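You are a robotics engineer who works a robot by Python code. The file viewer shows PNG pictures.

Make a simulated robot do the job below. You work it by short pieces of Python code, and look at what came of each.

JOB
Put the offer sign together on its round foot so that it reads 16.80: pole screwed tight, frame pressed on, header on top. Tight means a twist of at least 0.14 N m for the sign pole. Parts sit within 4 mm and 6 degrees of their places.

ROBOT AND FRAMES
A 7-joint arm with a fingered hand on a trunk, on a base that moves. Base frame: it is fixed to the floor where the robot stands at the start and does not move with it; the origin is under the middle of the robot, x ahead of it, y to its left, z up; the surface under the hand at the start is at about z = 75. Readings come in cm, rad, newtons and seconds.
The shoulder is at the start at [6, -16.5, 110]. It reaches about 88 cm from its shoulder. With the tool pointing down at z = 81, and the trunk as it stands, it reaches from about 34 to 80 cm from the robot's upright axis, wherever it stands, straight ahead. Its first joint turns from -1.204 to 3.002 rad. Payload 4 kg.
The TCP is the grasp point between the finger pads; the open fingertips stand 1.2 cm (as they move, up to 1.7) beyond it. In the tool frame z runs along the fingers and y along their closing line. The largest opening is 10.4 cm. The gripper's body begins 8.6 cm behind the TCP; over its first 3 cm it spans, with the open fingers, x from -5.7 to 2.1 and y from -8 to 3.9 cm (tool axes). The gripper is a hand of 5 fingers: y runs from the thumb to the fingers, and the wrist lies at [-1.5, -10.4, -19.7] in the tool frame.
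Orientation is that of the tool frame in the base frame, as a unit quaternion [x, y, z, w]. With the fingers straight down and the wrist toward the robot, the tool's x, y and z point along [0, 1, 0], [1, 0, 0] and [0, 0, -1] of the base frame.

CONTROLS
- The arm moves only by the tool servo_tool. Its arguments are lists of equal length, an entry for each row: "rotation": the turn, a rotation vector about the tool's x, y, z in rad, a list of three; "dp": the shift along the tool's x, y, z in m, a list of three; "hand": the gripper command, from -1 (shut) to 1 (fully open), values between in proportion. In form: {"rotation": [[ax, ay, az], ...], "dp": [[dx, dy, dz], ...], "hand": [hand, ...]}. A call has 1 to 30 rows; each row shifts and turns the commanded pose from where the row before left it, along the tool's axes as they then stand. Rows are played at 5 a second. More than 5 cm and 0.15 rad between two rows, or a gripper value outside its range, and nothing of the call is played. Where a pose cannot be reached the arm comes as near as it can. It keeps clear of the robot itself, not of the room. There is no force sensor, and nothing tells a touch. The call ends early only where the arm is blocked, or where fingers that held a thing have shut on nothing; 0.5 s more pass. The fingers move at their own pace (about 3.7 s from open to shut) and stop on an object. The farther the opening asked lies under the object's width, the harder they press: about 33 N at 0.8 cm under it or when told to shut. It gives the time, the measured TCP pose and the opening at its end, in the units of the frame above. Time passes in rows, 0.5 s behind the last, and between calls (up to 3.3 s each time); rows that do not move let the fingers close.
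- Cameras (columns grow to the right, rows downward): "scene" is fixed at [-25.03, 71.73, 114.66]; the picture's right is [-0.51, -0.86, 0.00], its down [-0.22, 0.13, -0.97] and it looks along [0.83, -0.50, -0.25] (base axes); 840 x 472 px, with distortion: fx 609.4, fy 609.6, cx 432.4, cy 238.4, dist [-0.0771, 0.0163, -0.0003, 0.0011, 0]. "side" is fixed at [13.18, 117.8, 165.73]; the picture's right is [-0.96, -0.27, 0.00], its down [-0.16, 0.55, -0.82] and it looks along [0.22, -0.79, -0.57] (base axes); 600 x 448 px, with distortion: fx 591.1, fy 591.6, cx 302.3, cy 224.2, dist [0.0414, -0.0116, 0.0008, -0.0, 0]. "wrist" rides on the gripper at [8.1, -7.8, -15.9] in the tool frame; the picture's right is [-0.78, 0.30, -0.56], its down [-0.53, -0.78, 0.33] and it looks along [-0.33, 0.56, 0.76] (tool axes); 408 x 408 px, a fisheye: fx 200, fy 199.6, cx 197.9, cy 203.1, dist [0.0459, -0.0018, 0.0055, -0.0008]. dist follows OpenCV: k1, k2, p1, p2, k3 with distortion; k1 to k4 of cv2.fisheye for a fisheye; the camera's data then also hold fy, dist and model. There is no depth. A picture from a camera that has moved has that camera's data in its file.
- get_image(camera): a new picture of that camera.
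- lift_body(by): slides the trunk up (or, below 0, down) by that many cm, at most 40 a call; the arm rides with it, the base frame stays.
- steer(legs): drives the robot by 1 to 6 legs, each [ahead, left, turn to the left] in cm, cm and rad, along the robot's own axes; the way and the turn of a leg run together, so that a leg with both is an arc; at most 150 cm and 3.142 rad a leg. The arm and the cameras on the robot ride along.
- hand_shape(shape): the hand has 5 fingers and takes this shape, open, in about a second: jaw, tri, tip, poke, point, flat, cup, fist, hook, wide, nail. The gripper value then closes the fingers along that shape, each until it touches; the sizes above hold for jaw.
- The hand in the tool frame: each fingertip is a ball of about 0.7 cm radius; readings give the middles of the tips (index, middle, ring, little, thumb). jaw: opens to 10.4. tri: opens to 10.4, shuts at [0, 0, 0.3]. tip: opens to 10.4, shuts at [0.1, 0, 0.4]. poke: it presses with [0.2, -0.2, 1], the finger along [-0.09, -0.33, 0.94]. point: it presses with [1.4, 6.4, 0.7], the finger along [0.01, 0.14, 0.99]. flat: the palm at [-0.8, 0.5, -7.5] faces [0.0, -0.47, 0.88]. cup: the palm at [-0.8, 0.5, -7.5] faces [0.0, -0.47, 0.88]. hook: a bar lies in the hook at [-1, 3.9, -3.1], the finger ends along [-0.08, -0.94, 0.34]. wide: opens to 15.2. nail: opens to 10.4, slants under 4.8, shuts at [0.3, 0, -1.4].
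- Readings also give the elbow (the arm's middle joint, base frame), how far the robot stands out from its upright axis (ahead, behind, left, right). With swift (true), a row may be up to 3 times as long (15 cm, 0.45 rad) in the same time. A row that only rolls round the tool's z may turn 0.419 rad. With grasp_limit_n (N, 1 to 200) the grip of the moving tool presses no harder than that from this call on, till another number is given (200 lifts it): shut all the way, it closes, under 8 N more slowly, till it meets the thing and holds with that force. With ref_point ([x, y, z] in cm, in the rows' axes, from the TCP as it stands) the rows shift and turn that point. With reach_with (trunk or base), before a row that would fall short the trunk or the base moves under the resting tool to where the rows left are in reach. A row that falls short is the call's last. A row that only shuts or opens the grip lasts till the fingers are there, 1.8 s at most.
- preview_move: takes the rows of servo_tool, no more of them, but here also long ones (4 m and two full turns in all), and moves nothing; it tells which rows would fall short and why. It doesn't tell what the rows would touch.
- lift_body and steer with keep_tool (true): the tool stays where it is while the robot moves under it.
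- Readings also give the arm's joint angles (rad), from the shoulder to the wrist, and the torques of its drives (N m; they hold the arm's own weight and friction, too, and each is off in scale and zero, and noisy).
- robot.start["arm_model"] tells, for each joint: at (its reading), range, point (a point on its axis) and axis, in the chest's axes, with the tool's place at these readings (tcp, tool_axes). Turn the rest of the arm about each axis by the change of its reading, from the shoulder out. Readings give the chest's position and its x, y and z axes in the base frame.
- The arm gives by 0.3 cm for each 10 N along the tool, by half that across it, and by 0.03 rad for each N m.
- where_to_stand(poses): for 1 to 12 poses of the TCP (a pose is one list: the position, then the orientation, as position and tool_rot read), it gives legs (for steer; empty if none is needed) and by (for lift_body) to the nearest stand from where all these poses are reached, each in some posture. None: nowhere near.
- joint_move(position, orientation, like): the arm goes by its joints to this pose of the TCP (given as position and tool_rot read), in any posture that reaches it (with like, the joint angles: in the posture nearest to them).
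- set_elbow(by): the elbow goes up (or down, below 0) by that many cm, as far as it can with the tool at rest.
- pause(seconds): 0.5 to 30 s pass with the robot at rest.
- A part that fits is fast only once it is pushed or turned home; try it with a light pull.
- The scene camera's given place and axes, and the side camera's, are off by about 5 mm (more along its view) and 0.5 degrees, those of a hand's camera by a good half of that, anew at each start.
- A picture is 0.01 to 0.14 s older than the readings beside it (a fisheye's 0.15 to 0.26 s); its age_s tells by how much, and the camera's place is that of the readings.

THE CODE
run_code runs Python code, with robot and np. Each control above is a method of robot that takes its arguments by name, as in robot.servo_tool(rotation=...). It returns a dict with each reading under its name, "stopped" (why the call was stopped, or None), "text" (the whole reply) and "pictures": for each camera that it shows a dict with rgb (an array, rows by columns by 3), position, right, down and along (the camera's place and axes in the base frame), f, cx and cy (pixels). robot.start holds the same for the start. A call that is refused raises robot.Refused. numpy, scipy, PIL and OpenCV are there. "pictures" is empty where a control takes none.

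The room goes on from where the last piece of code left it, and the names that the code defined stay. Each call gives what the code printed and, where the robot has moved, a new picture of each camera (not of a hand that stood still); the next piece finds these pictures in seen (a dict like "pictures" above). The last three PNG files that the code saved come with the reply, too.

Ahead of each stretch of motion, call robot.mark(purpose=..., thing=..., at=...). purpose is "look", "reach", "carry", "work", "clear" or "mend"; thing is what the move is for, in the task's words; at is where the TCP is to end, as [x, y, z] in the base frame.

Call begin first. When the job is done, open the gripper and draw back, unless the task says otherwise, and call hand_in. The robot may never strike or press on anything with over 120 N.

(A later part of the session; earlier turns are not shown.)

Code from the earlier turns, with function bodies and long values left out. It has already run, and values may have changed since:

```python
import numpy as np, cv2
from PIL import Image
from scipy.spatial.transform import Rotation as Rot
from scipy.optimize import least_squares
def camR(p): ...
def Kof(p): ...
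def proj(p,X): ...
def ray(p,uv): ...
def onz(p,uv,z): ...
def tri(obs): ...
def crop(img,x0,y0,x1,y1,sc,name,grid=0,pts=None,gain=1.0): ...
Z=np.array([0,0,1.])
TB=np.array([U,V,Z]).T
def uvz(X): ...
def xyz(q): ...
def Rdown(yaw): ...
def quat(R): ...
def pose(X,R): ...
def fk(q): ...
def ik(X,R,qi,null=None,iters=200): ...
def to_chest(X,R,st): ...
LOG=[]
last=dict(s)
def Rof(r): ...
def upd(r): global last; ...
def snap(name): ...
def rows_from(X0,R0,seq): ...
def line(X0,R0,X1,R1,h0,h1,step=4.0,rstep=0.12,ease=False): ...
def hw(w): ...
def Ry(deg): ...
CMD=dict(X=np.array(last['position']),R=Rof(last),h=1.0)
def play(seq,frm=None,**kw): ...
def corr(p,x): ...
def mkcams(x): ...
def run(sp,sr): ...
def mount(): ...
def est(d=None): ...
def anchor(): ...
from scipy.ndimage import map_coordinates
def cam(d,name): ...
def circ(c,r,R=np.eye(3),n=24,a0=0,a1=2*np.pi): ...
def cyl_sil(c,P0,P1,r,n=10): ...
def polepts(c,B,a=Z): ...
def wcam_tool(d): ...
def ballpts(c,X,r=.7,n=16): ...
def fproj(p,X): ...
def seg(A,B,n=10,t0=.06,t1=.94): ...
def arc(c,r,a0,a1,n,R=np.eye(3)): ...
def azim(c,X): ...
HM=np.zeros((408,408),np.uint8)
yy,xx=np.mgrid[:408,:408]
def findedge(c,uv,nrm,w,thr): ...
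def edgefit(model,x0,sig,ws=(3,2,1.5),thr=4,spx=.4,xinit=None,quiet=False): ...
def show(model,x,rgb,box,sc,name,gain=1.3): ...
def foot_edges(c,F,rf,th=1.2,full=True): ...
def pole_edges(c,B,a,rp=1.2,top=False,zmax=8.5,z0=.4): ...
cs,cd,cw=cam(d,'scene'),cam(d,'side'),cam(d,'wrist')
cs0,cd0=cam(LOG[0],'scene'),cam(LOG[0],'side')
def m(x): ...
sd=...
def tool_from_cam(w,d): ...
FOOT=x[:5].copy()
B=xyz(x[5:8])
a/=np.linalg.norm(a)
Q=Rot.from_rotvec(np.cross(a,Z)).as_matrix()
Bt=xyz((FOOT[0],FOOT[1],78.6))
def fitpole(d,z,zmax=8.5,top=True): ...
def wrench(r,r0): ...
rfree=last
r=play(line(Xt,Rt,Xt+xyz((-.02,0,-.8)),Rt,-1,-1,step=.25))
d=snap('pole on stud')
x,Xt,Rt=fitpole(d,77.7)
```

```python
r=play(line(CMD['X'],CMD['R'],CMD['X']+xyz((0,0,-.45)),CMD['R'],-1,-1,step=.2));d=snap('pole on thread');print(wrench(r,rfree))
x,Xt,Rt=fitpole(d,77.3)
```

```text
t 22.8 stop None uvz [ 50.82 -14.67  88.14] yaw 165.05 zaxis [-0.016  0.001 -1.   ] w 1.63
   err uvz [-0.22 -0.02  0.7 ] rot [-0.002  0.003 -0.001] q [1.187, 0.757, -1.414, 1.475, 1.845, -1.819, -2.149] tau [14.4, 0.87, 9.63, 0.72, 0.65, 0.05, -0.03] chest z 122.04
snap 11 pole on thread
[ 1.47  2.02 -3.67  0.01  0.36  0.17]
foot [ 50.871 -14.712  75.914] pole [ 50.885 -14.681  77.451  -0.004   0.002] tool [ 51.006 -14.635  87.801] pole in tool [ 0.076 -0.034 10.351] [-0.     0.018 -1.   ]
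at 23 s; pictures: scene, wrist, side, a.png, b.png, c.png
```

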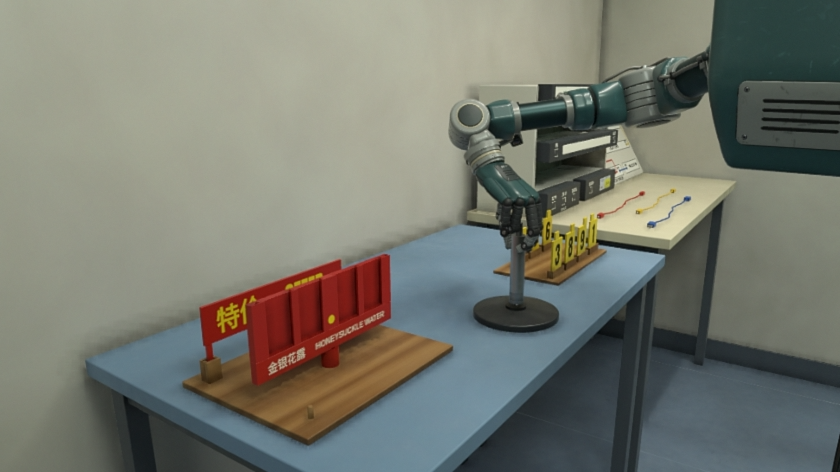

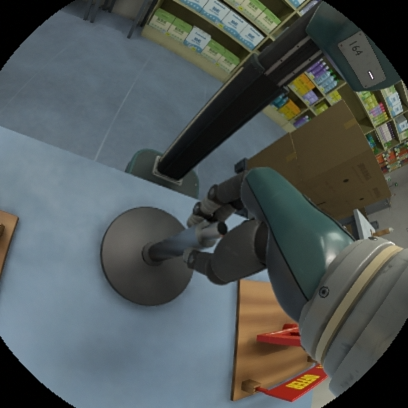

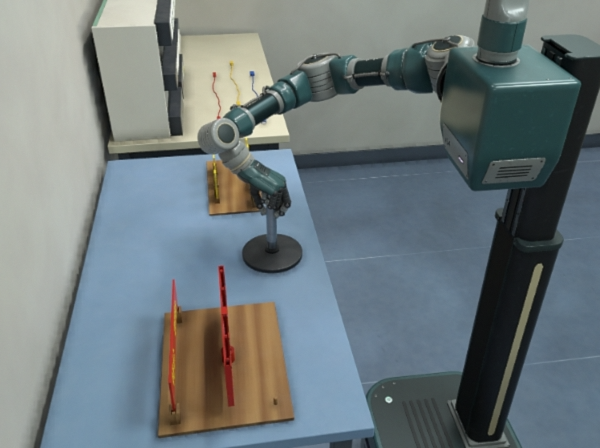

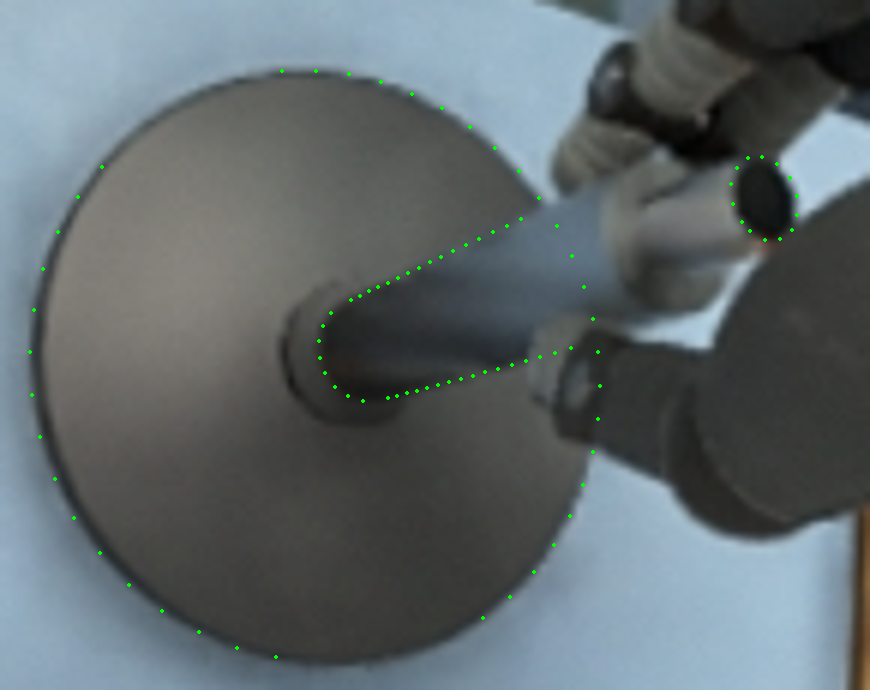

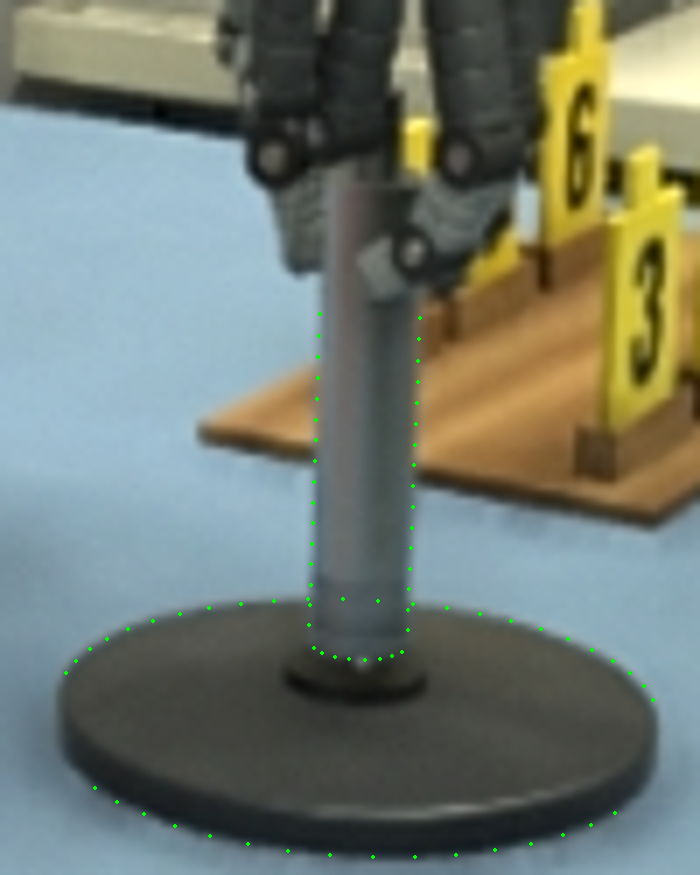

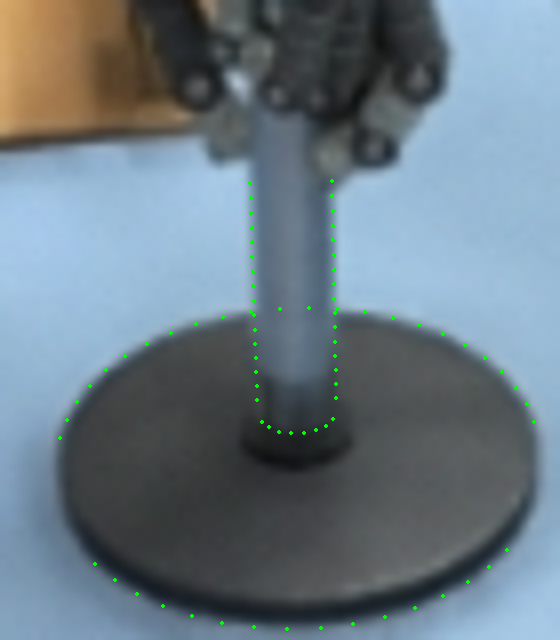

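```python
def turn(deg,dz,h0=-1,h1=-1,C=None,rstep=.14,X=None,R=None,shift=(0,0,0)):
    C=xyz((FOOT[0],FOOT[1],0)) if C is None else C
    X=CMD['X'] if X is None else X;R=CMD['R'] if R is None else R
    n=int(np.ceil(abs(np.radians(deg))/rstep));o=[]
    for i in range(1,n+1):
        Q=Rot.from_euler('z',np.radians(deg)*i/n).as_matrix()
        o.append((C+Q@(X-C)+[0,0,dz*i/n]+np.array(shift)*i/n,Q@R,h0+(h1-h0)*i/n))
    return o
robot.mark(purpose='work',thing='sign pole',at=xyz((50.88,-14.7,87.4)).tolist())
CMD['X']=CMD['X']+xyz((-.03,-.03,0))
r=play(turn(-90,-.1));d=snap('turn 90');print(r['text'])
x,Xt,Rt=fitpole(d,77.35)
```

```text
t 25.6 stop None uvz [ 50.84 -14.8   88.  ] yaw 75.04 zaxis [ 0.001  0.015 -1.   ] w 1.55
   err uvz [-0.09  0.04  0.66] rot [ 0.002  0.003 -0.001] q [1.005, 1.189, -1.319, 1.878, 1.778, -0.878, -0.857] tau [8.77, 3.22, 8.57, 1.63, 0.37, 0.78, 0.17] chest z 121.9
snap 12 turn 90
t: 25.6
position: [52.39, 7.71, 88.0]
tool_rot: [-0.084, 0.996, 0.007, -0.002]
grip_width: 1.55
shape: tri
fingertips: [[0.99, 1.44, 0.44], [-0.89, 1.23, 0.27], [-2.48, -0.4, -6.56], [-3.72, -0.49, -6.99], [-0.07, -1.67, 0.28]]
joint angles: [1.005, 1.189, -1.319, 1.878, 1.778, -0.878, -0.857]
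joint torques: [8.77, 3.22, 8.57, 1.63, 0.37, 0.78, 0.17]
elbow: [39.68, -29.58, 114.49]
joints allow a turn about the tool's z of: [3.142, -2.793]
trunk travel left (down, up): [-71.5, 19.5]
robot x, y, heading: [4.29, 6.51, 0.416]
stands out: [51.6, 24.0, 24.0, 54.9]
chest position: [4.1, 6.32, 121.9]
chest axes: [[0.9156, 0.4021, -0.0012], [-0.4021, 0.9156, 0.0038], [0.0026, -0.003, 1.0]]
foot [ 50.889 -14.726  75.905] pole [ 50.918 -14.713  77.403  -0.007   0.005] tool [ 50.946 -14.781  87.708] pole in tool [ 0.043 -0.067 10.305] [ 0.008  0.015 -1.   ]
at 26 s; pictures: scene, wrist, side, a.png, b.png, c.png
```

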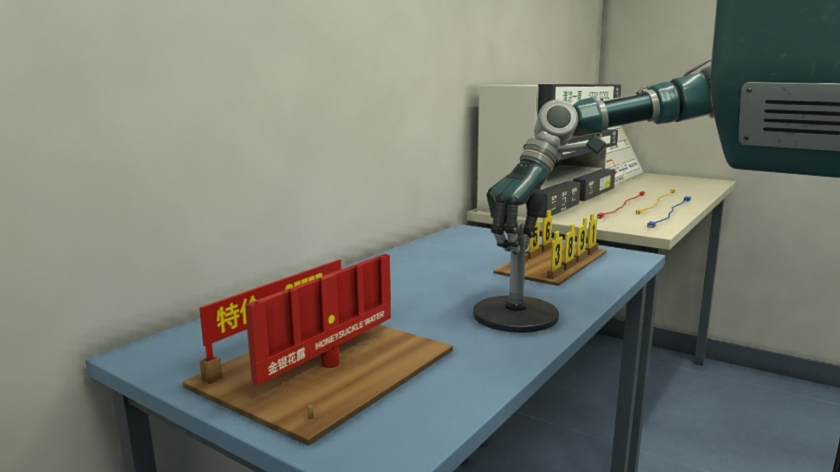

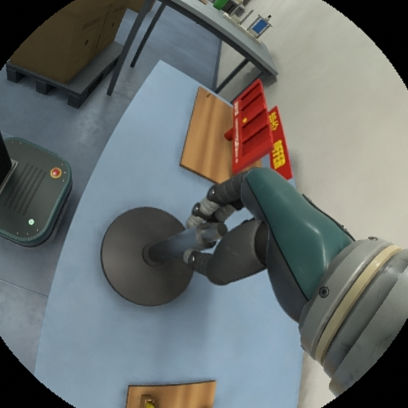

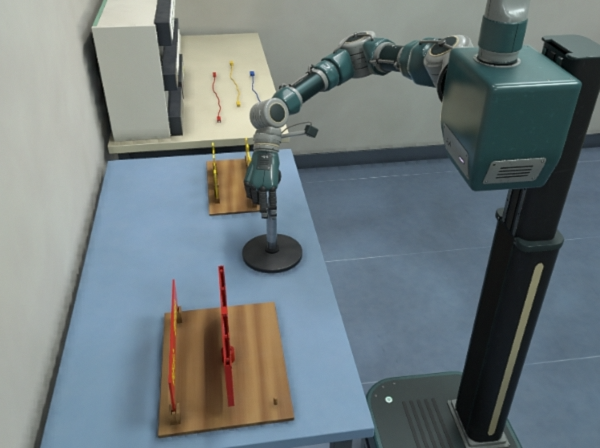

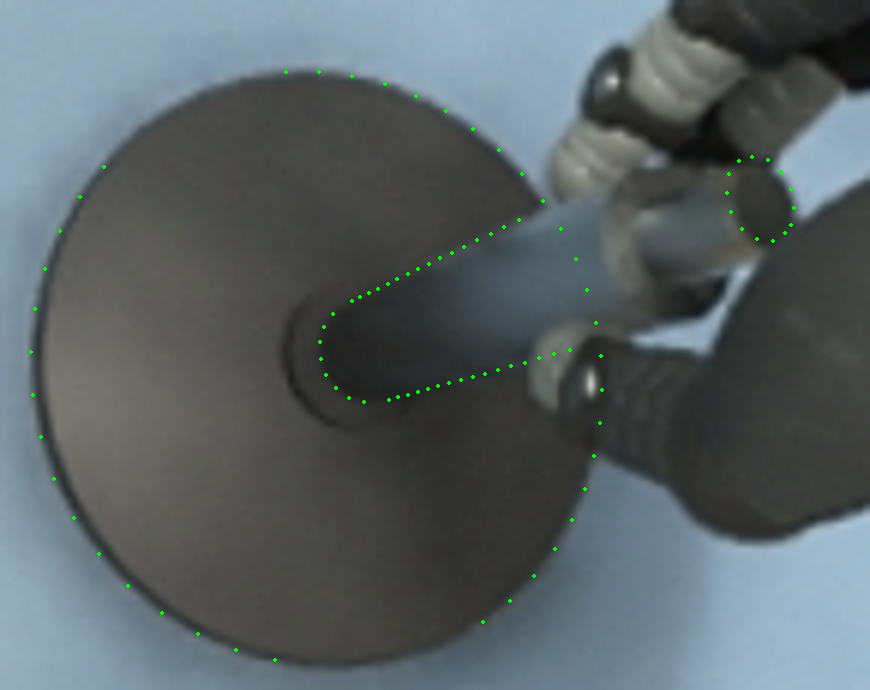

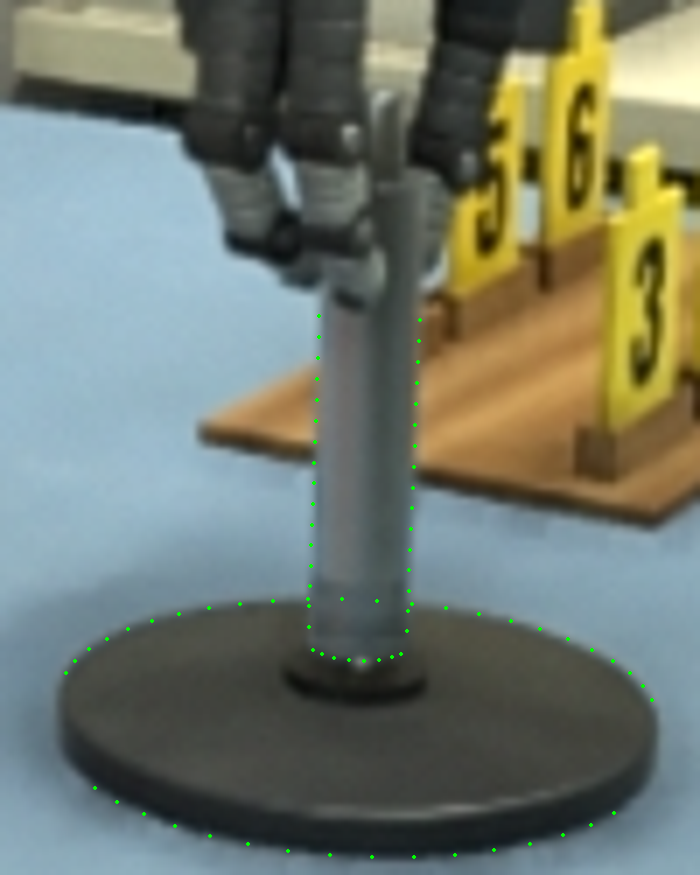

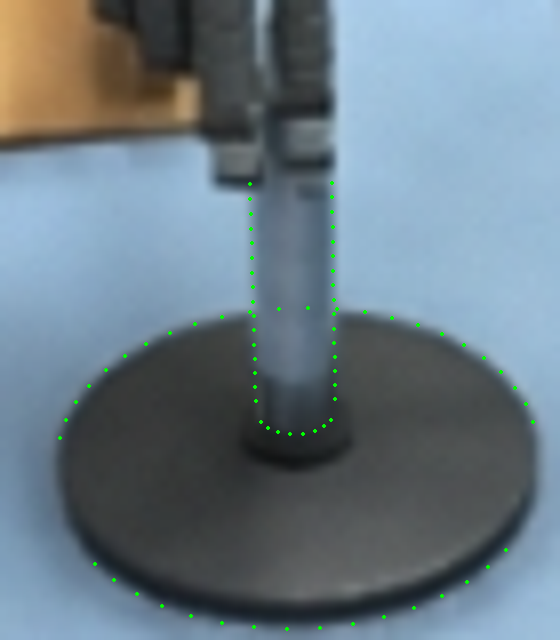

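```python
sq=turn(-115,-.1)
pv=robot.preview_move(**rows_from(CMD['X'],CMD['R'],sq));print(pv['text'])
if 'every row is in reach' in pv['text']:
    r=play(sq);d=snap('turn 205');print(r['text'])
    x,Xt,Rt=fitpole(d,77.3)
```

```text
every row is in reach
fingertips at the last pose, as now bent (base frame): [[53.8, 8.5, 87.2], [53.2, 6.6, 87.3], [51.0, 5.6, 94.1], [50.5, 4.5, 94.5], [50.5, 8.2, 87.2]]
t 29.0 stop None uvz [ 50.6  -14.83  87.86] yaw -39.88 zaxis [ 0.014 -0.007 -1.   ] w 1.72
   err uvz [-0.16 -0.12  0.62] rot [ 0.002 -0.004  0.001] q [0.794, 0.904, -1.204, 2.222, 0.398, -1.815, 1.792] tau [8.43, 0.7, 6.57, 2.07, 0.0, 1.62, 0.31] chest z 121.96
snap 13 turn 205
t: 29.0
position: [52.18, 7.58, 87.86]
tool_rot: [0.795, 0.607, 0.006, 0.005]
grip_width: 1.72
shape: tri
fingertips: [[0.81, 1.55, 0.44], [-0.89, 1.38, 0.34], [-2.48, -0.4, -6.56], [-3.72, -0.49, -6.99], [-0.01, -1.7, 0.22]]
joint angles: [0.794, 0.904, -1.204, 2.222, 0.398, -1.815, 1.792]
joint torques: [8.43, 0.7, 6.57, 2.07, 0.0, 1.62, 0.31]
elbow: [41.46, -22.85, 106.62]
joints allow a turn about the tool's z of: [1.047, -4.712]
trunk travel left (down, up): [-71.5, 19.5]
robot x, y, heading: [4.29, 6.51, 0.416]
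stands out: [49.2, 24.0, 24.0, 49.6]
chest position: [4.1, 6.38, 121.96]
chest axes: [[0.9156, 0.4022, -0.0008], [-0.4022, 0.9156, 0.0034], [0.0021, -0.0028, 1.0]]
foot [ 50.884 -14.716  75.903] pole [ 50.891 -14.76   77.337  -0.002   0.016] tool [ 50.744 -14.731  87.617] pole in tool [ 0.047 -0.037 10.281] [ 0.013  0.005 -1.   ]
at 29 s; pictures: scene, wrist, side, a.png, b.png, c.png
```

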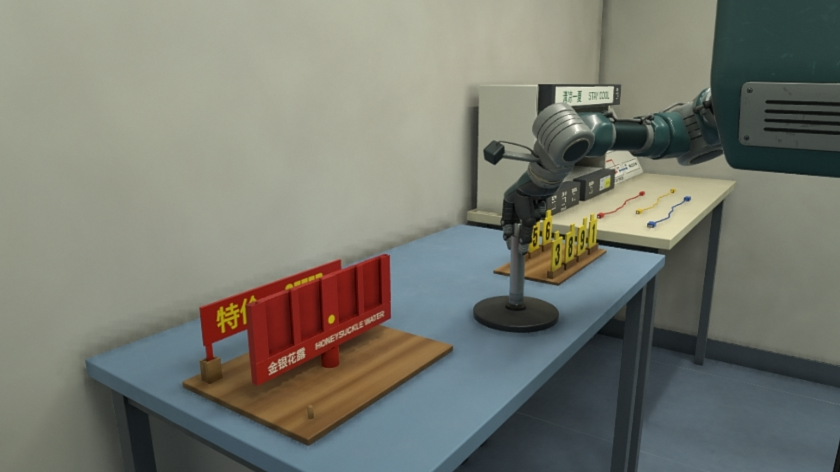

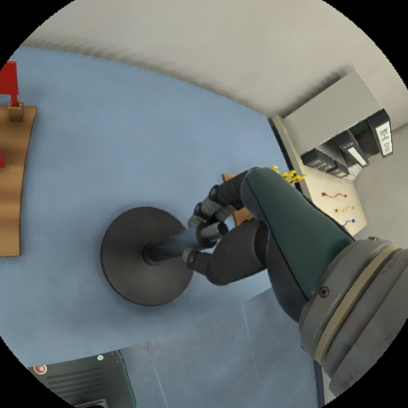

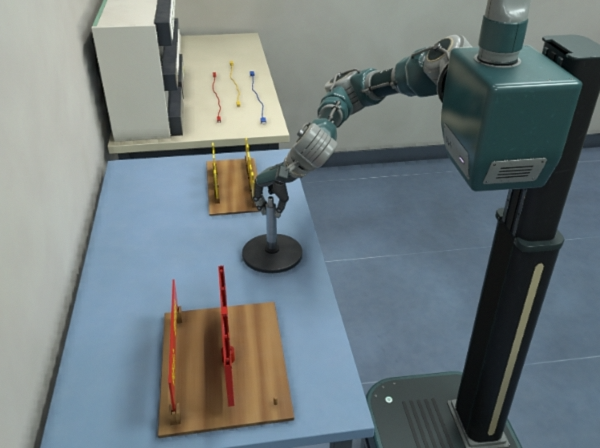

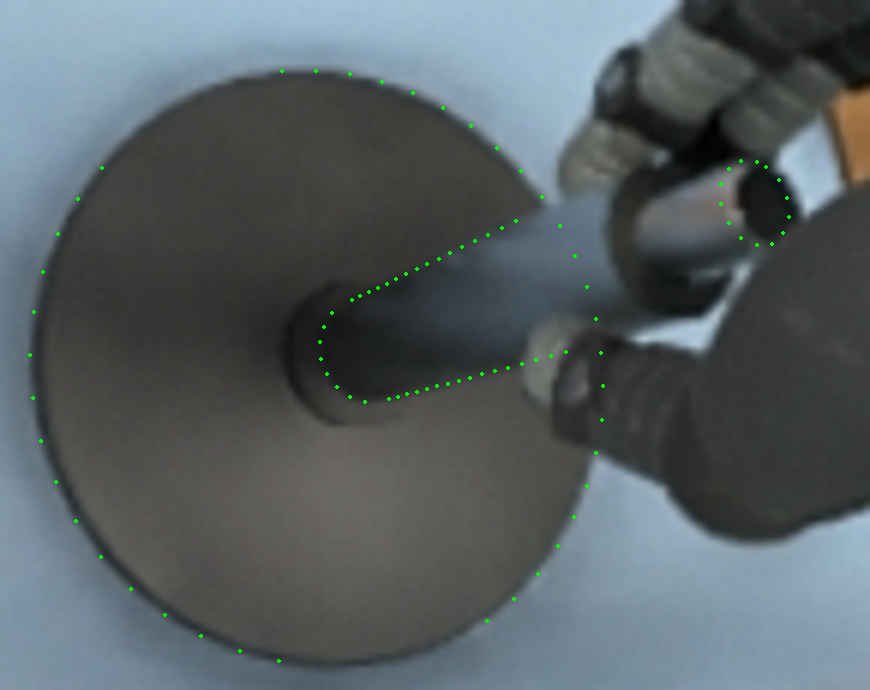

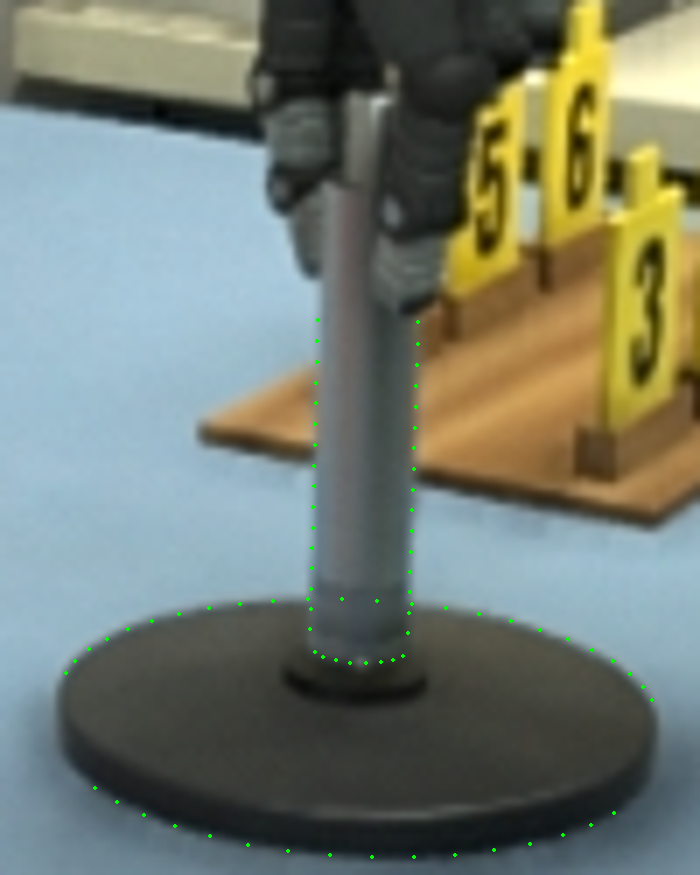

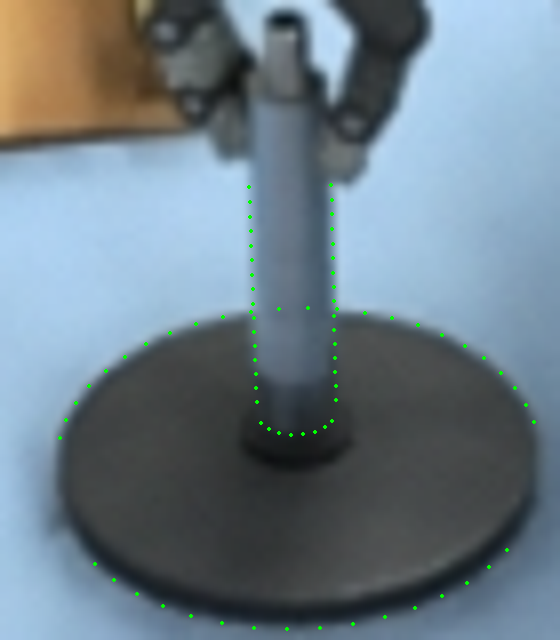

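```python
def yawof(R): Rt=TB.T@R;return np.degrees(np.arctan2(Rt[1,1],Rt[0,1]))
C0=xyz((FOOT[0],FOOT[1],0))
sq=[(CMD['X'],CMD['R'],hw(4.8))]
X1=C0+[0,0,87.3];sq.append((X1,Ry(-32),hw(4.8)))
sq+=turn(222,0,hw(4.8),hw(4.8),rstep=.28,X=X1,R=Ry(-32))
pv=robot.preview_move(**rows_from(CMD['X'],CMD['R'],sq));print(pv['text'])
if 'every row is in reach' in pv['text']:
    r=play(sq);d=snap('back 1');print(r['text'])
    x,Xt,Rt=fitpole(d,77.3)
```

```text
every row is in reach
fingertips at the last pose, as now bent (base frame): [[51.5, 6.4, 87.2], [50.6, 7.9, 87.3], [51.2, 10.2, 94.2], [50.7, 11.3, 94.6], [53.7, 8.9, 87.4]]
t 34.4 stop None uvz [ 50.76 -14.55  87.77] yaw -170.29 zaxis [-0.006  0.001 -1.   ] w 4.81
   err uvz [-0.13  0.17  0.47] rot [ 0.001  0.006 -0.005] q [1.328, 0.691, -1.639, 1.513, 1.789, -1.855, -2.468] tau [15.37, 0.86, 9.34, -0.17, 0.32, -0.39, 0.14] chest z 121.97
snap 14 back 1
t: 34.4
position: [52.21, 7.9, 87.77]
tool_rot: [0.884, -0.467, -0.002, 0.002]
grip_width: 4.81
shape: tri
fingertips: [[0.95, 3.13, 0.38], [-0.93, 3.15, 0.38], [-2.51, -0.75, -5.6], [-3.6, -0.81, -6.22], [-0.01, -3.25, 0.24]]
joint angles: [1.328, 0.691, -1.639, 1.513, 1.789, -1.855, -2.468]
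joint torques: [15.37, 0.86, 9.34, -0.17, 0.32, -0.39, 0.14]
elbow: [48.49, -13.85, 115.43]
joints allow a turn about the tool's z of: [5.061, -0.698]
trunk travel left (down, up): [-71.5, 19.5]
robot x, y, heading: [4.29, 6.51, 0.416]
stands out: [61.3, 24.0, 24.0, 43.9]
chest position: [4.25, 6.43, 121.97]
chest axes: [[0.9155, 0.4023, -0.0028], [-0.4023, 0.9155, 0.0025], [0.0036, -0.0012, 1.0]]
foot [ 50.884 -14.722  75.904] pole [ 50.888 -14.689  77.357  -0.003   0.002] tool [ 50.944 -14.551  87.442] pole in tool [ 0.154  0.038 10.086] [-0.005  0.007 -1.   ]
at 34 s; pictures: scene, wrist, side, a.png, b.png, c.png
```

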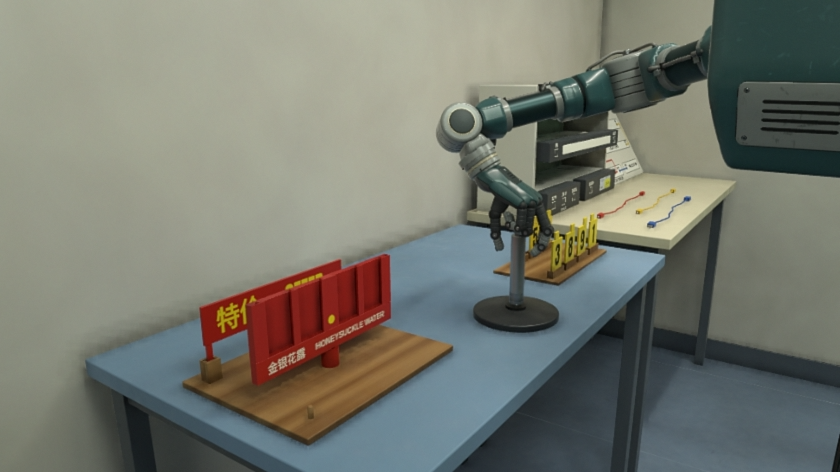

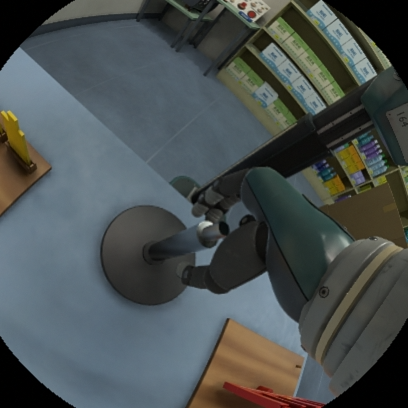

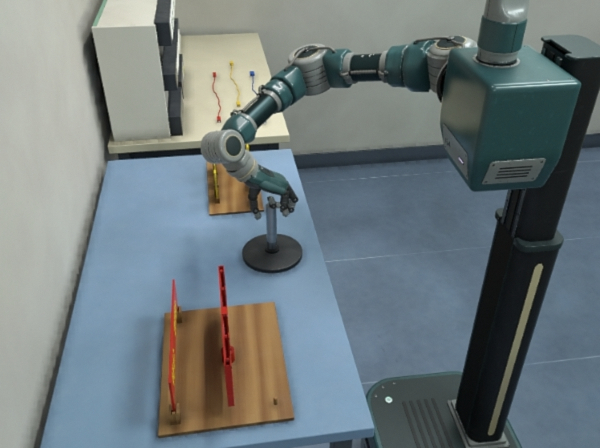

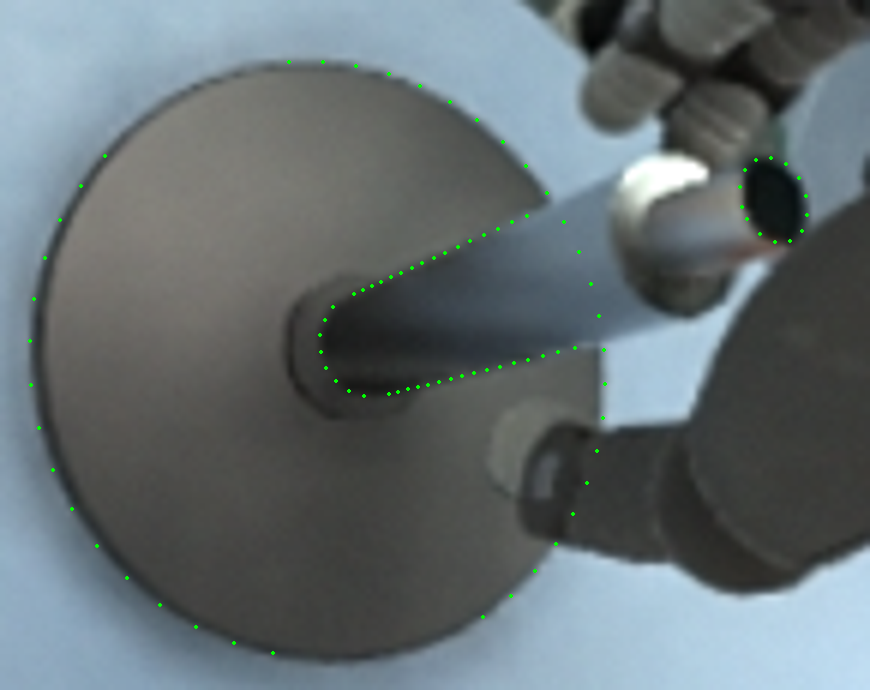

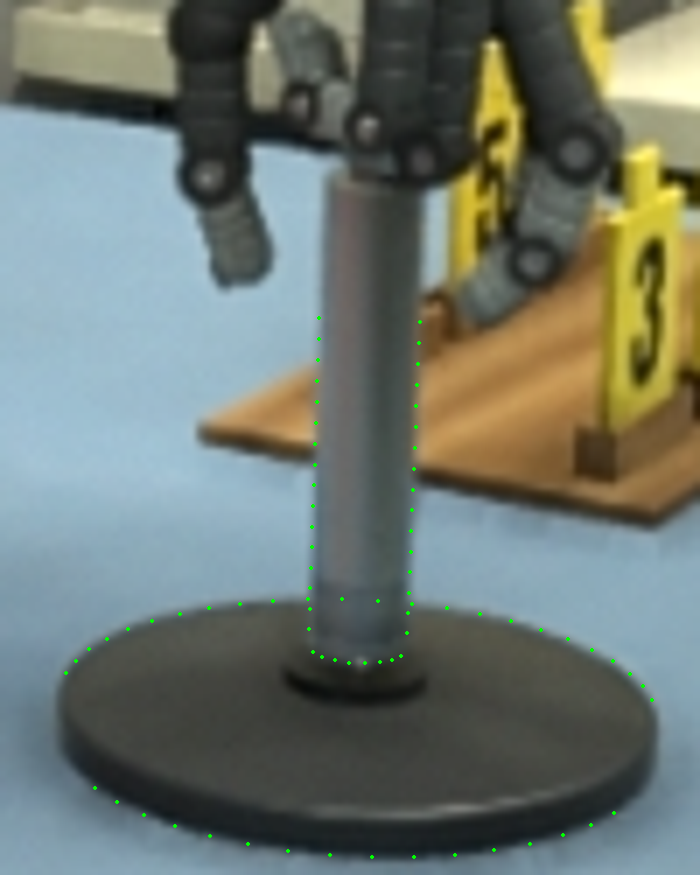

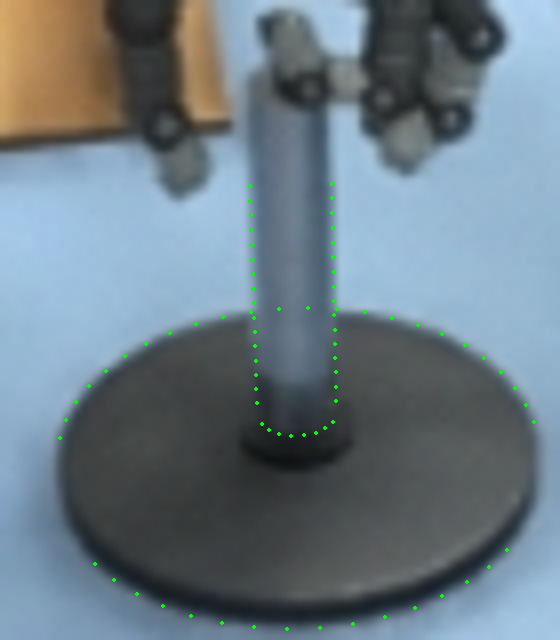

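```python
off=xyz((-.03,-.1,0))
X1=CMD['X']+off
sq=[(X1,CMD['R'],hw(3.5)),(X1,CMD['R'],-1)]+turn(-115,-.12,X=X1,shift=-off)
r=play(sq,grasp_limit_n=20);d=snap('turn 320');x,Xt,Rt=fitpole(d,77.3);print(wrench(r,LOG[12]['r']),r['fingertips'])
r=play(turn(-115,-.08));d=snap('turn 435');x,Xt,Rt=fitpole(d,77.2);print(wrench(r,LOG[13]['r']),r['fingertips'])
def strip(idx,name,camn,box,sc,gain=1.5):
    ims=[np.clip(LOG[i][camn]['rgb'][box[1]:box[3],box[0]:box[2]]*gain,0,255).astype(np.uint8) for i in idx]
    im=np.hstack(ims);Image.fromarray(im).resize((im.shape[1]*sc,im.shape[0]*sc),Image.BICUBIC).save(name)
strip([0,11,13,15,16],'c.png','scene',(502,285,530,315),10,2.2)
```

```text
t 39.6 stop None uvz [ 50.91 -14.7   87.7 ] yaw 74.92 zaxis [-0.003 -0.008 -1.   ] w 1.54
   err uvz [ 0.07 -0.15  0.52] rot [-0.007  0.003 -0.001] q [1.168, 1.189, -1.524, 1.885, 1.791, -0.817, -0.834] tau [9.15, 0.94, 8.25, 4.58, 1.29, 0.51, 0.51] chest z 121.96
snap 15 turn 320
foot [ 50.887 -14.707  75.907] pole [ 50.9   -14.664  77.35   -0.003  -0.006] tool [ 50.985 -14.693  87.228] pole in tool [0.112 0.07  9.878] [-0.001 -0.014 -1.   ]
[-3.5   5.39  2.89 -0.6   0.06 -0.19] [[0.91, 1.4, 0.37], [-0.87, 1.17, 0.38], [-2.49, -0.37, -6.62], [-3.7, -0.51, -7.13], [-0.12, -1.76, 0.35]]
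t 43.1 stop None uvz [ 50.8  -14.76  87.51] yaw -40.29 zaxis [-0.011 -0.007 -1.   ] w 1.6
   err uvz [-0.26 -0.01  0.41] rot [-0.006  0.011 -0.005] q [0.953, 0.922, -1.384, 2.201, 0.485, -1.768, 1.887] tau [11.38, 0.6, 9.23, 1.52, -0.59, 1.48, 0.48] chest z 121.93
snap 16 turn 435
foot [ 50.883 -14.698  75.905] pole [ 50.904 -14.705  77.283  -0.005  -0.001] tool [ 50.837 -14.68   87.199] pole in tool [0.124 0.074 9.916] [-0.014 -0.004 -1.   ]
[ 3.58  0.15  6.15  0.05  0.69 -0.32] [[0.79, 1.51, 0.38], [-0.94, 1.24, 0.26], [-2.49, -0.37, -6.62], [-3.7, -0.51, -7.13], [-0.05, -1.67, 0.17]]
at 43 s; pictures: scene, wrist, side, a.png, b.png, c.png
```

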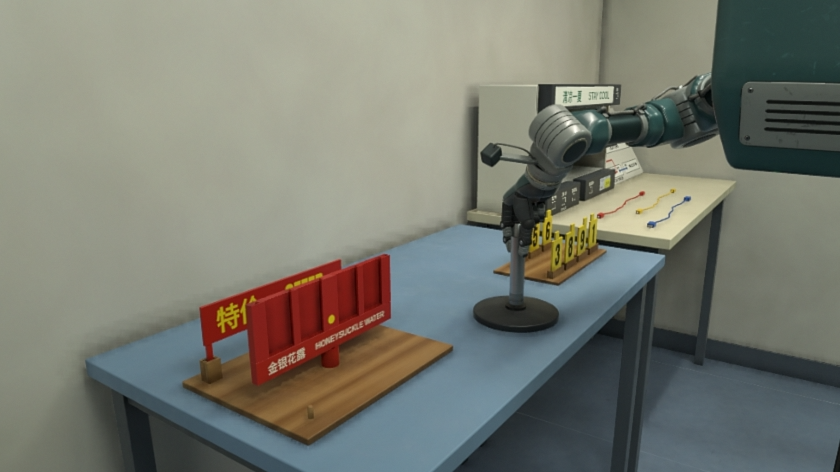

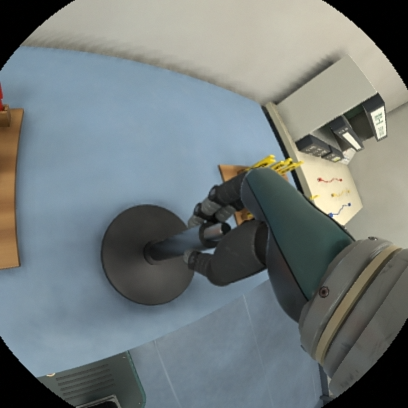

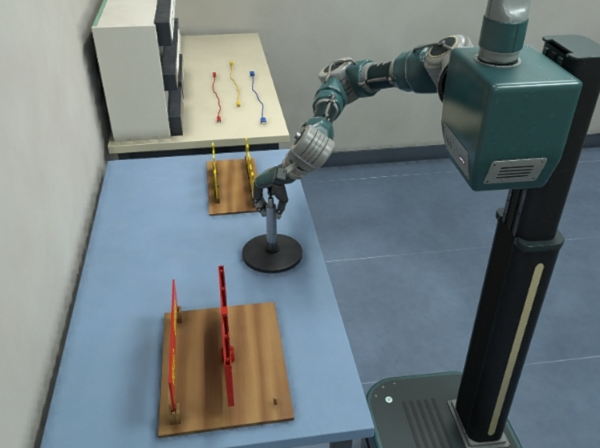

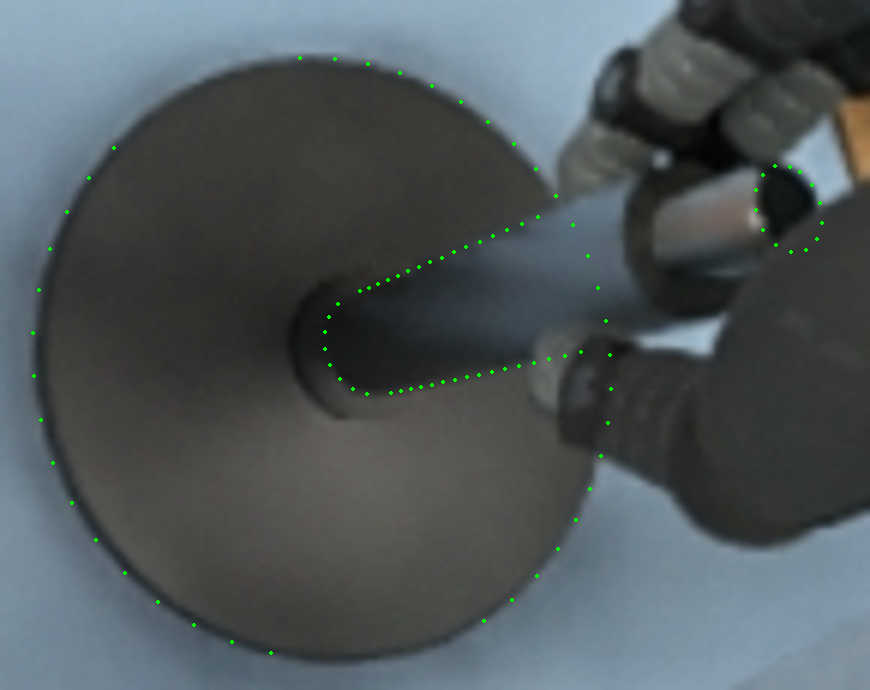

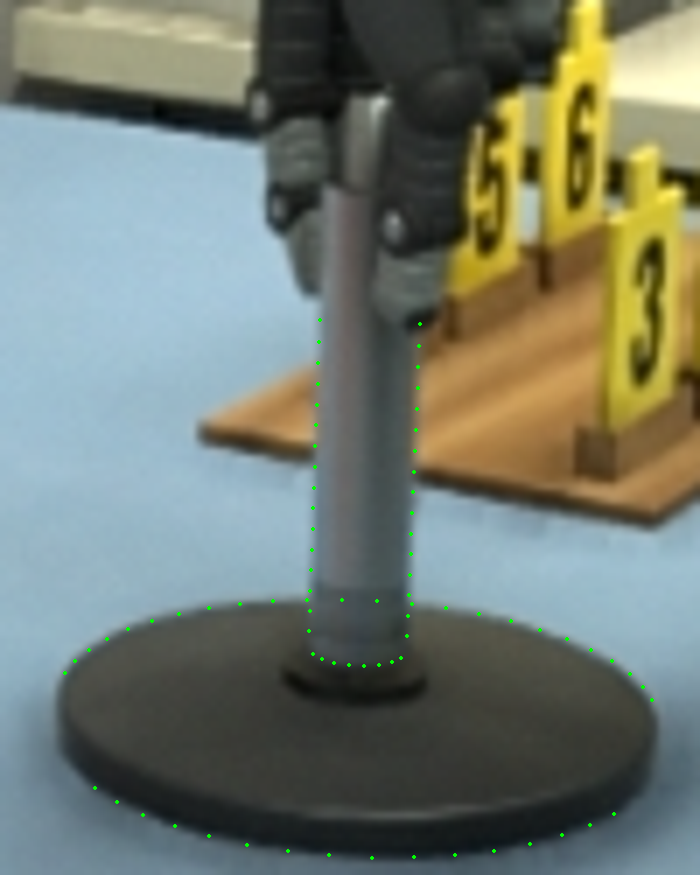

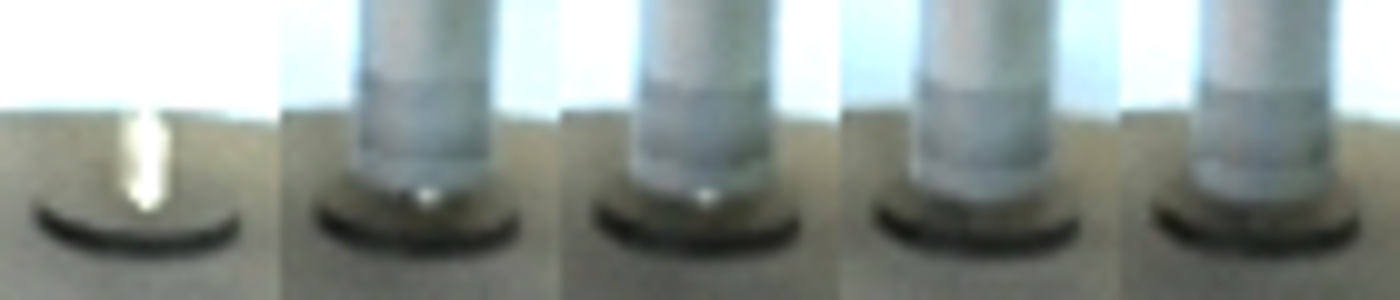

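```python
F2=xyz((FOOT[0],FOOT[1],0));az=azim(cs0,F2);e=np.array([np.cos(az),np.sin(az),0])
for z in (76.4,76.6,76.8,77.0,77.2): print(z,fproj(cs0,np.array([F2+e*rr+[0,0,z] for rr in (.4,1.2,1.8)])).round(2).tolist())
for i in (0,11,12,13,14,15,16): print(i,LOG[i]['scene']['rgb'][300:313,511:514].mean((1,2)).round(0), LOG[i]['scene']['rgb'][302:308,516].mean(1).round(0))
def topview(d,cn):
    c=cam(d,cn);g=np.linspace(-7.5,7.5,150);a,b=np.meshgrid(g,g)
    Pp=F2+np.stack([a.ravel(),b.ravel(),np.full(a.size,76.1)],1);uv=fproj(c,Pp)
    im=map_coordinates(c['rgb'].astype(float).mean(2),[uv[:,1],uv[:,0]],order=3).reshape(a.shape)
    from scipy.ndimage import gaussian_filter as gf
    rr=np.hypot(a,b);M=((rr<6.7)&(rr>2.8)).astype(float)
    az=azim(c,F2);M[(a*np.cos(az)+b*np.sin(az)<0)&(np.abs(-a*np.sin(az)+b*np.cos(az))<2.0)]=0
    return (gf(im*M,2)/(gf(M,2)+1e-6)-gf(im*M,9)/(gf(M,9)+1e-6))*M
def tops(idx,name='a.png'):
    rows=[[topview(LOG[i],cn) for i in idx] for cn in ('scene','side')]
    for rw in rows: print([round(np.corrcoef(rw[0].ravel(),t.ravel())[0,1],2) for t in rw])
    im=np.vstack([np.hstack(rw) for rw in rows]);Image.fromarray(np.clip(128+im*45,0,255).astype(np.uint8)).resize((im.shape[1]*2,im.shape[0]*2)).save(name)
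tops([11,12,13,15,16])
```

```text
76.4 [[515.46, 307.69], [515.41, 309.34], [515.36, 310.59]]
76.6 [[515.5, 306.62], [515.44, 308.26], [515.4, 309.51]]
76.8 [[515.54, 305.55], [515.48, 307.18], [515.44, 308.42]]
77.0 [[515.58, 304.47], [515.52, 306.1], [515.48, 307.33]]
77.2 [[515.61, 303.39], [515.56, 305.01], [515.51, 306.24]]
0 [66. 62. 60. 59. 57. 56. 56. 53. 26. 18. 36. 53. 55.] [185. 203. 207. 109.  54.  50.]
11 [58. 61. 59. 51. 35. 28. 28. 28. 20. 19. 30. 40. 41.] [59. 61. 81. 49. 27. 23.]
12 [58. 64. 62. 55. 36. 27. 27. 26. 19. 18. 31. 44. 45.] [58. 63. 93. 56. 29. 25.]
13 [55. 61. 61. 57. 40. 26. 26. 25. 19. 18. 27. 37. 37.] [53. 55. 75. 47. 27. 24.]
14 [54. 60. 60. 55. 41. 27. 26. 25. 16. 15. 27. 40. 42.] [58. 62. 84. 50. 29. 26.]
15 [57. 60. 62. 58. 43. 27. 25. 25. 19. 19. 31. 44. 45.] [57. 56. 54. 37. 30. 28.]
16 [54. 57. 59. 57. 47. 30. 24. 24. 19. 19. 27. 37. 38.] [51. 48. 47. 32. 27. 25.]
[np.float64(1.0), np.float64(0.89), np.float64(0.86), np.float64(0.87), np.float64(0.85)]
[np.float64(1.0), np.float64(0.77), np.float64(0.74), np.float64(0.78), np.float64(0.7)]
at 43 s; pictures: a.png
```

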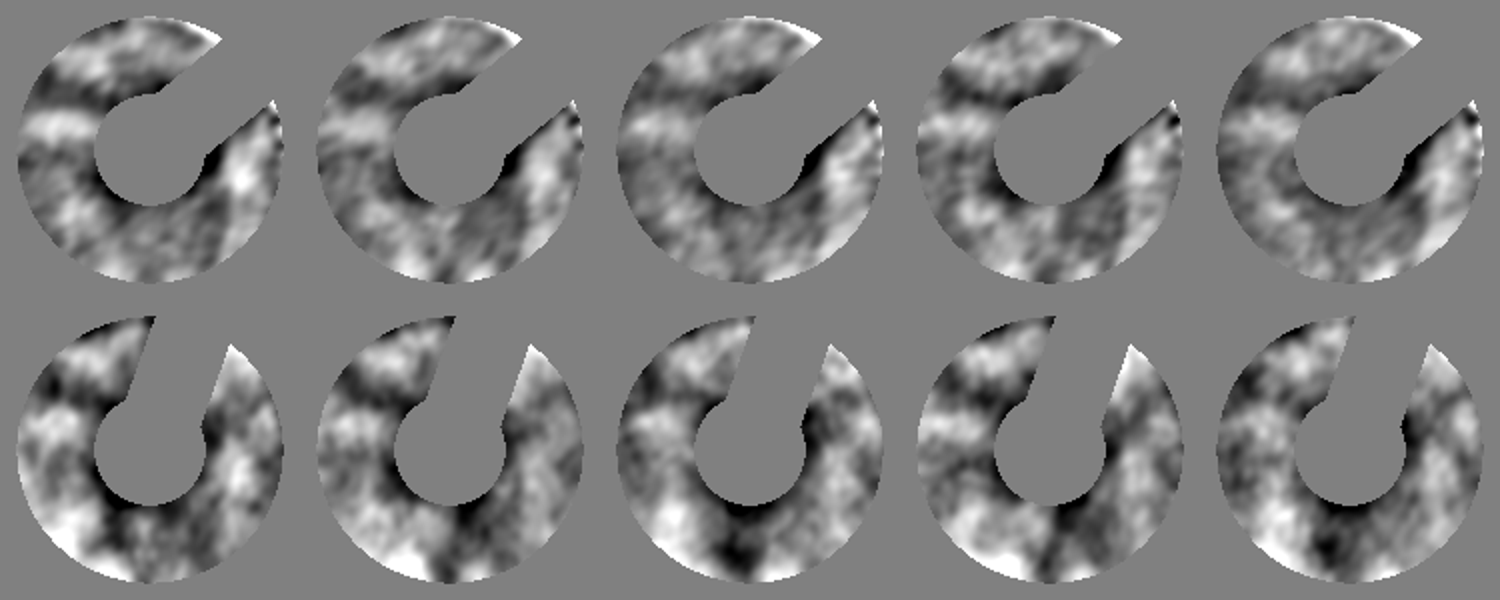

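```python
def polez(d):
    p=d['scene']['rgb'][301:308,511:514].astype(float).mean((1,2));p2=d['scene']['rgb'][301:308,513:519].astype(float).mean((1,2))
    hi=p[:3].max();lo=p[6];return round(77.45-(np.clip((p[2:6]-lo)/(hi-lo),0,1).sum()-.94)*.183,3),p.round(0),p2.round(0)
from scipy.ndimage import rotate as imrot
def footrot(d):
    a=topview(LOG[12],'scene');b=topview(d,'scene');a=np.clip(a,-1.5,1.5);b=np.clip(b,-1.5,1.5)
    sc_=[(np.corrcoef(imrot(a,g,reshape=False,order=1).ravel(),b.ravel())[0,1],g) for g in range(-180,180,3)]
    return [(round(float(u_),2),g) for u_,g in (max(sc_),sc_[60])]
def back(to=192):
    y=yawof(CMD['R']);X1=C0+[0,0,CMD['X'][2]+.05]
    sq=[(CMD['X'],CMD['R'],hw(4.6)),(X1,Ry(y+8),hw(4.6))]+turn(to-y-16,0,hw(4.6),hw(4.6),rstep=.3,X=X1,R=Ry(y+8))+[(X1+off,Ry(to),hw(4.0))]
    r=play(sq);d=snap('back');x,Xt,Rt=fitpole(d,polez(d)[0]);return x,Xt,Rt
def chk(name):
    d=snap(name);pz=polez(d);x,Xt,Rt=fitpole(d,pz[0]);print(pz,footrot(d),last['fingertips']);return x
x,Xt,Rt=back()
e=xyz((x[3],x[4],0))-Xt;e[2]=0;print('centre err',uvz(e))
if np.linalg.norm(e)<.3:
    X1=CMD['X']+e*.7
    r=play([(X1,CMD['R'],hw(3.3)),(X1,CMD['R'],-1)]+turn(-117,-.04,X=X1,C=X1*[1,1,0],shift=-off));chk('t')
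    r=play(turn(-117,-.05,C=CMD['X']*[1,1,0]));chk('t');print(wrench(r,LOG[16]['r']))
```

```text
t 48.0 stop None uvz [ 50.73 -14.78  87.34] yaw -168.09 zaxis [-0.003  0.    -1.   ] w 3.66
   err uvz [-0.13  0.04  0.19] rot [ 0.     0.003 -0.002] q [1.415, 0.682, -1.778, 1.518, 1.841, -1.789, -2.515] tau [15.1, 0.48, 9.01, -0.66, 0.39, -0.66, 0.17] chest z 121.92
snap 17 back
foot [ 50.888 -14.712  75.904] pole [ 50.882 -14.685  77.291  -0.004   0.006] tool [ 50.865 -14.735  87.132] pole in tool [-0.013 -0.036  9.841] [-0.01   0.003 -1.   ]
centre err [0.016 0.05  0.   ]
t 52.8 stop None uvz [ 51.03 -14.68  87.27] yaw 74.46 zaxis [-0.008  0.001 -1.   ] w 1.52
   err uvz [0.13 0.01 0.16] rot [ 0.001  0.008 -0.009] q [1.335, 1.182, -1.74, 1.876, 1.868, -0.744, -0.871] tau [11.7, 0.03, 10.68, 3.63, 1.06, 0.94, 0.43] chest z 122.06
snap 18 t
foot [ 50.89  -14.695  75.91 ] pole [ 50.887 -14.675  77.279  -0.003  -0.008] tool [ 50.988 -14.707  86.933] pole in tool [0.068 0.013 9.655] [ 0.004 -0.009 -1.   ]
(np.float64(77.25), array([56., 60., 59., 51., 33., 26., 24.]), array([53., 54., 57., 55., 37., 26., 24.])) [(0.91, 0), (0.91, 0)] [[0.78, 1.42, 0.41], [-0.86, 1.33, 0.36], [-2.5, -0.45, -6.53], [-3.69, -0.43, -7.14], [-0.07, -1.75, 0.32]]
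t 56.2 stop None uvz [ 50.68 -14.76  87.18] yaw -42.17 zaxis [-0.002 -0.    -1.   ] w 1.53
   err uvz [-0.22 -0.07  0.12] rot [-0.     0.002 -0.003] q [1.098, 0.923, -1.559, 2.203, 0.541, -1.742, 2.012] tau [11.12, -0.27, 10.26, 3.45, -0.34, 1.42, 0.3] chest z 121.87
snap 19 t
foot [ 50.879 -14.679  75.912] pole [ 50.893 -14.666  77.22   -0.003  -0.003] tool [ 50.765 -14.586  86.969] pole in tool [0.054 0.164 9.748] [-0.007 -0.002 -1.   ]
(np.float64(77.229), array([53., 58., 57., 52., 33., 22., 21.]), array([47., 47., 51., 50., 38., 25., 23.])) [(0.8, 0), (0.8, 0)] [[0.96, 1.64, 0.41], [-0.98, 1.43, 0.42], [-2.5, -0.45, -6.53], [-3.69, -0.43, -7.14], [-0.09, -1.59, 0.32]]
[-3.82  1.81  4.78 -0.11 -0.04  0.12]
at 56 s; pictures: scene, wrist, side, a.png, b.png, c.png
```

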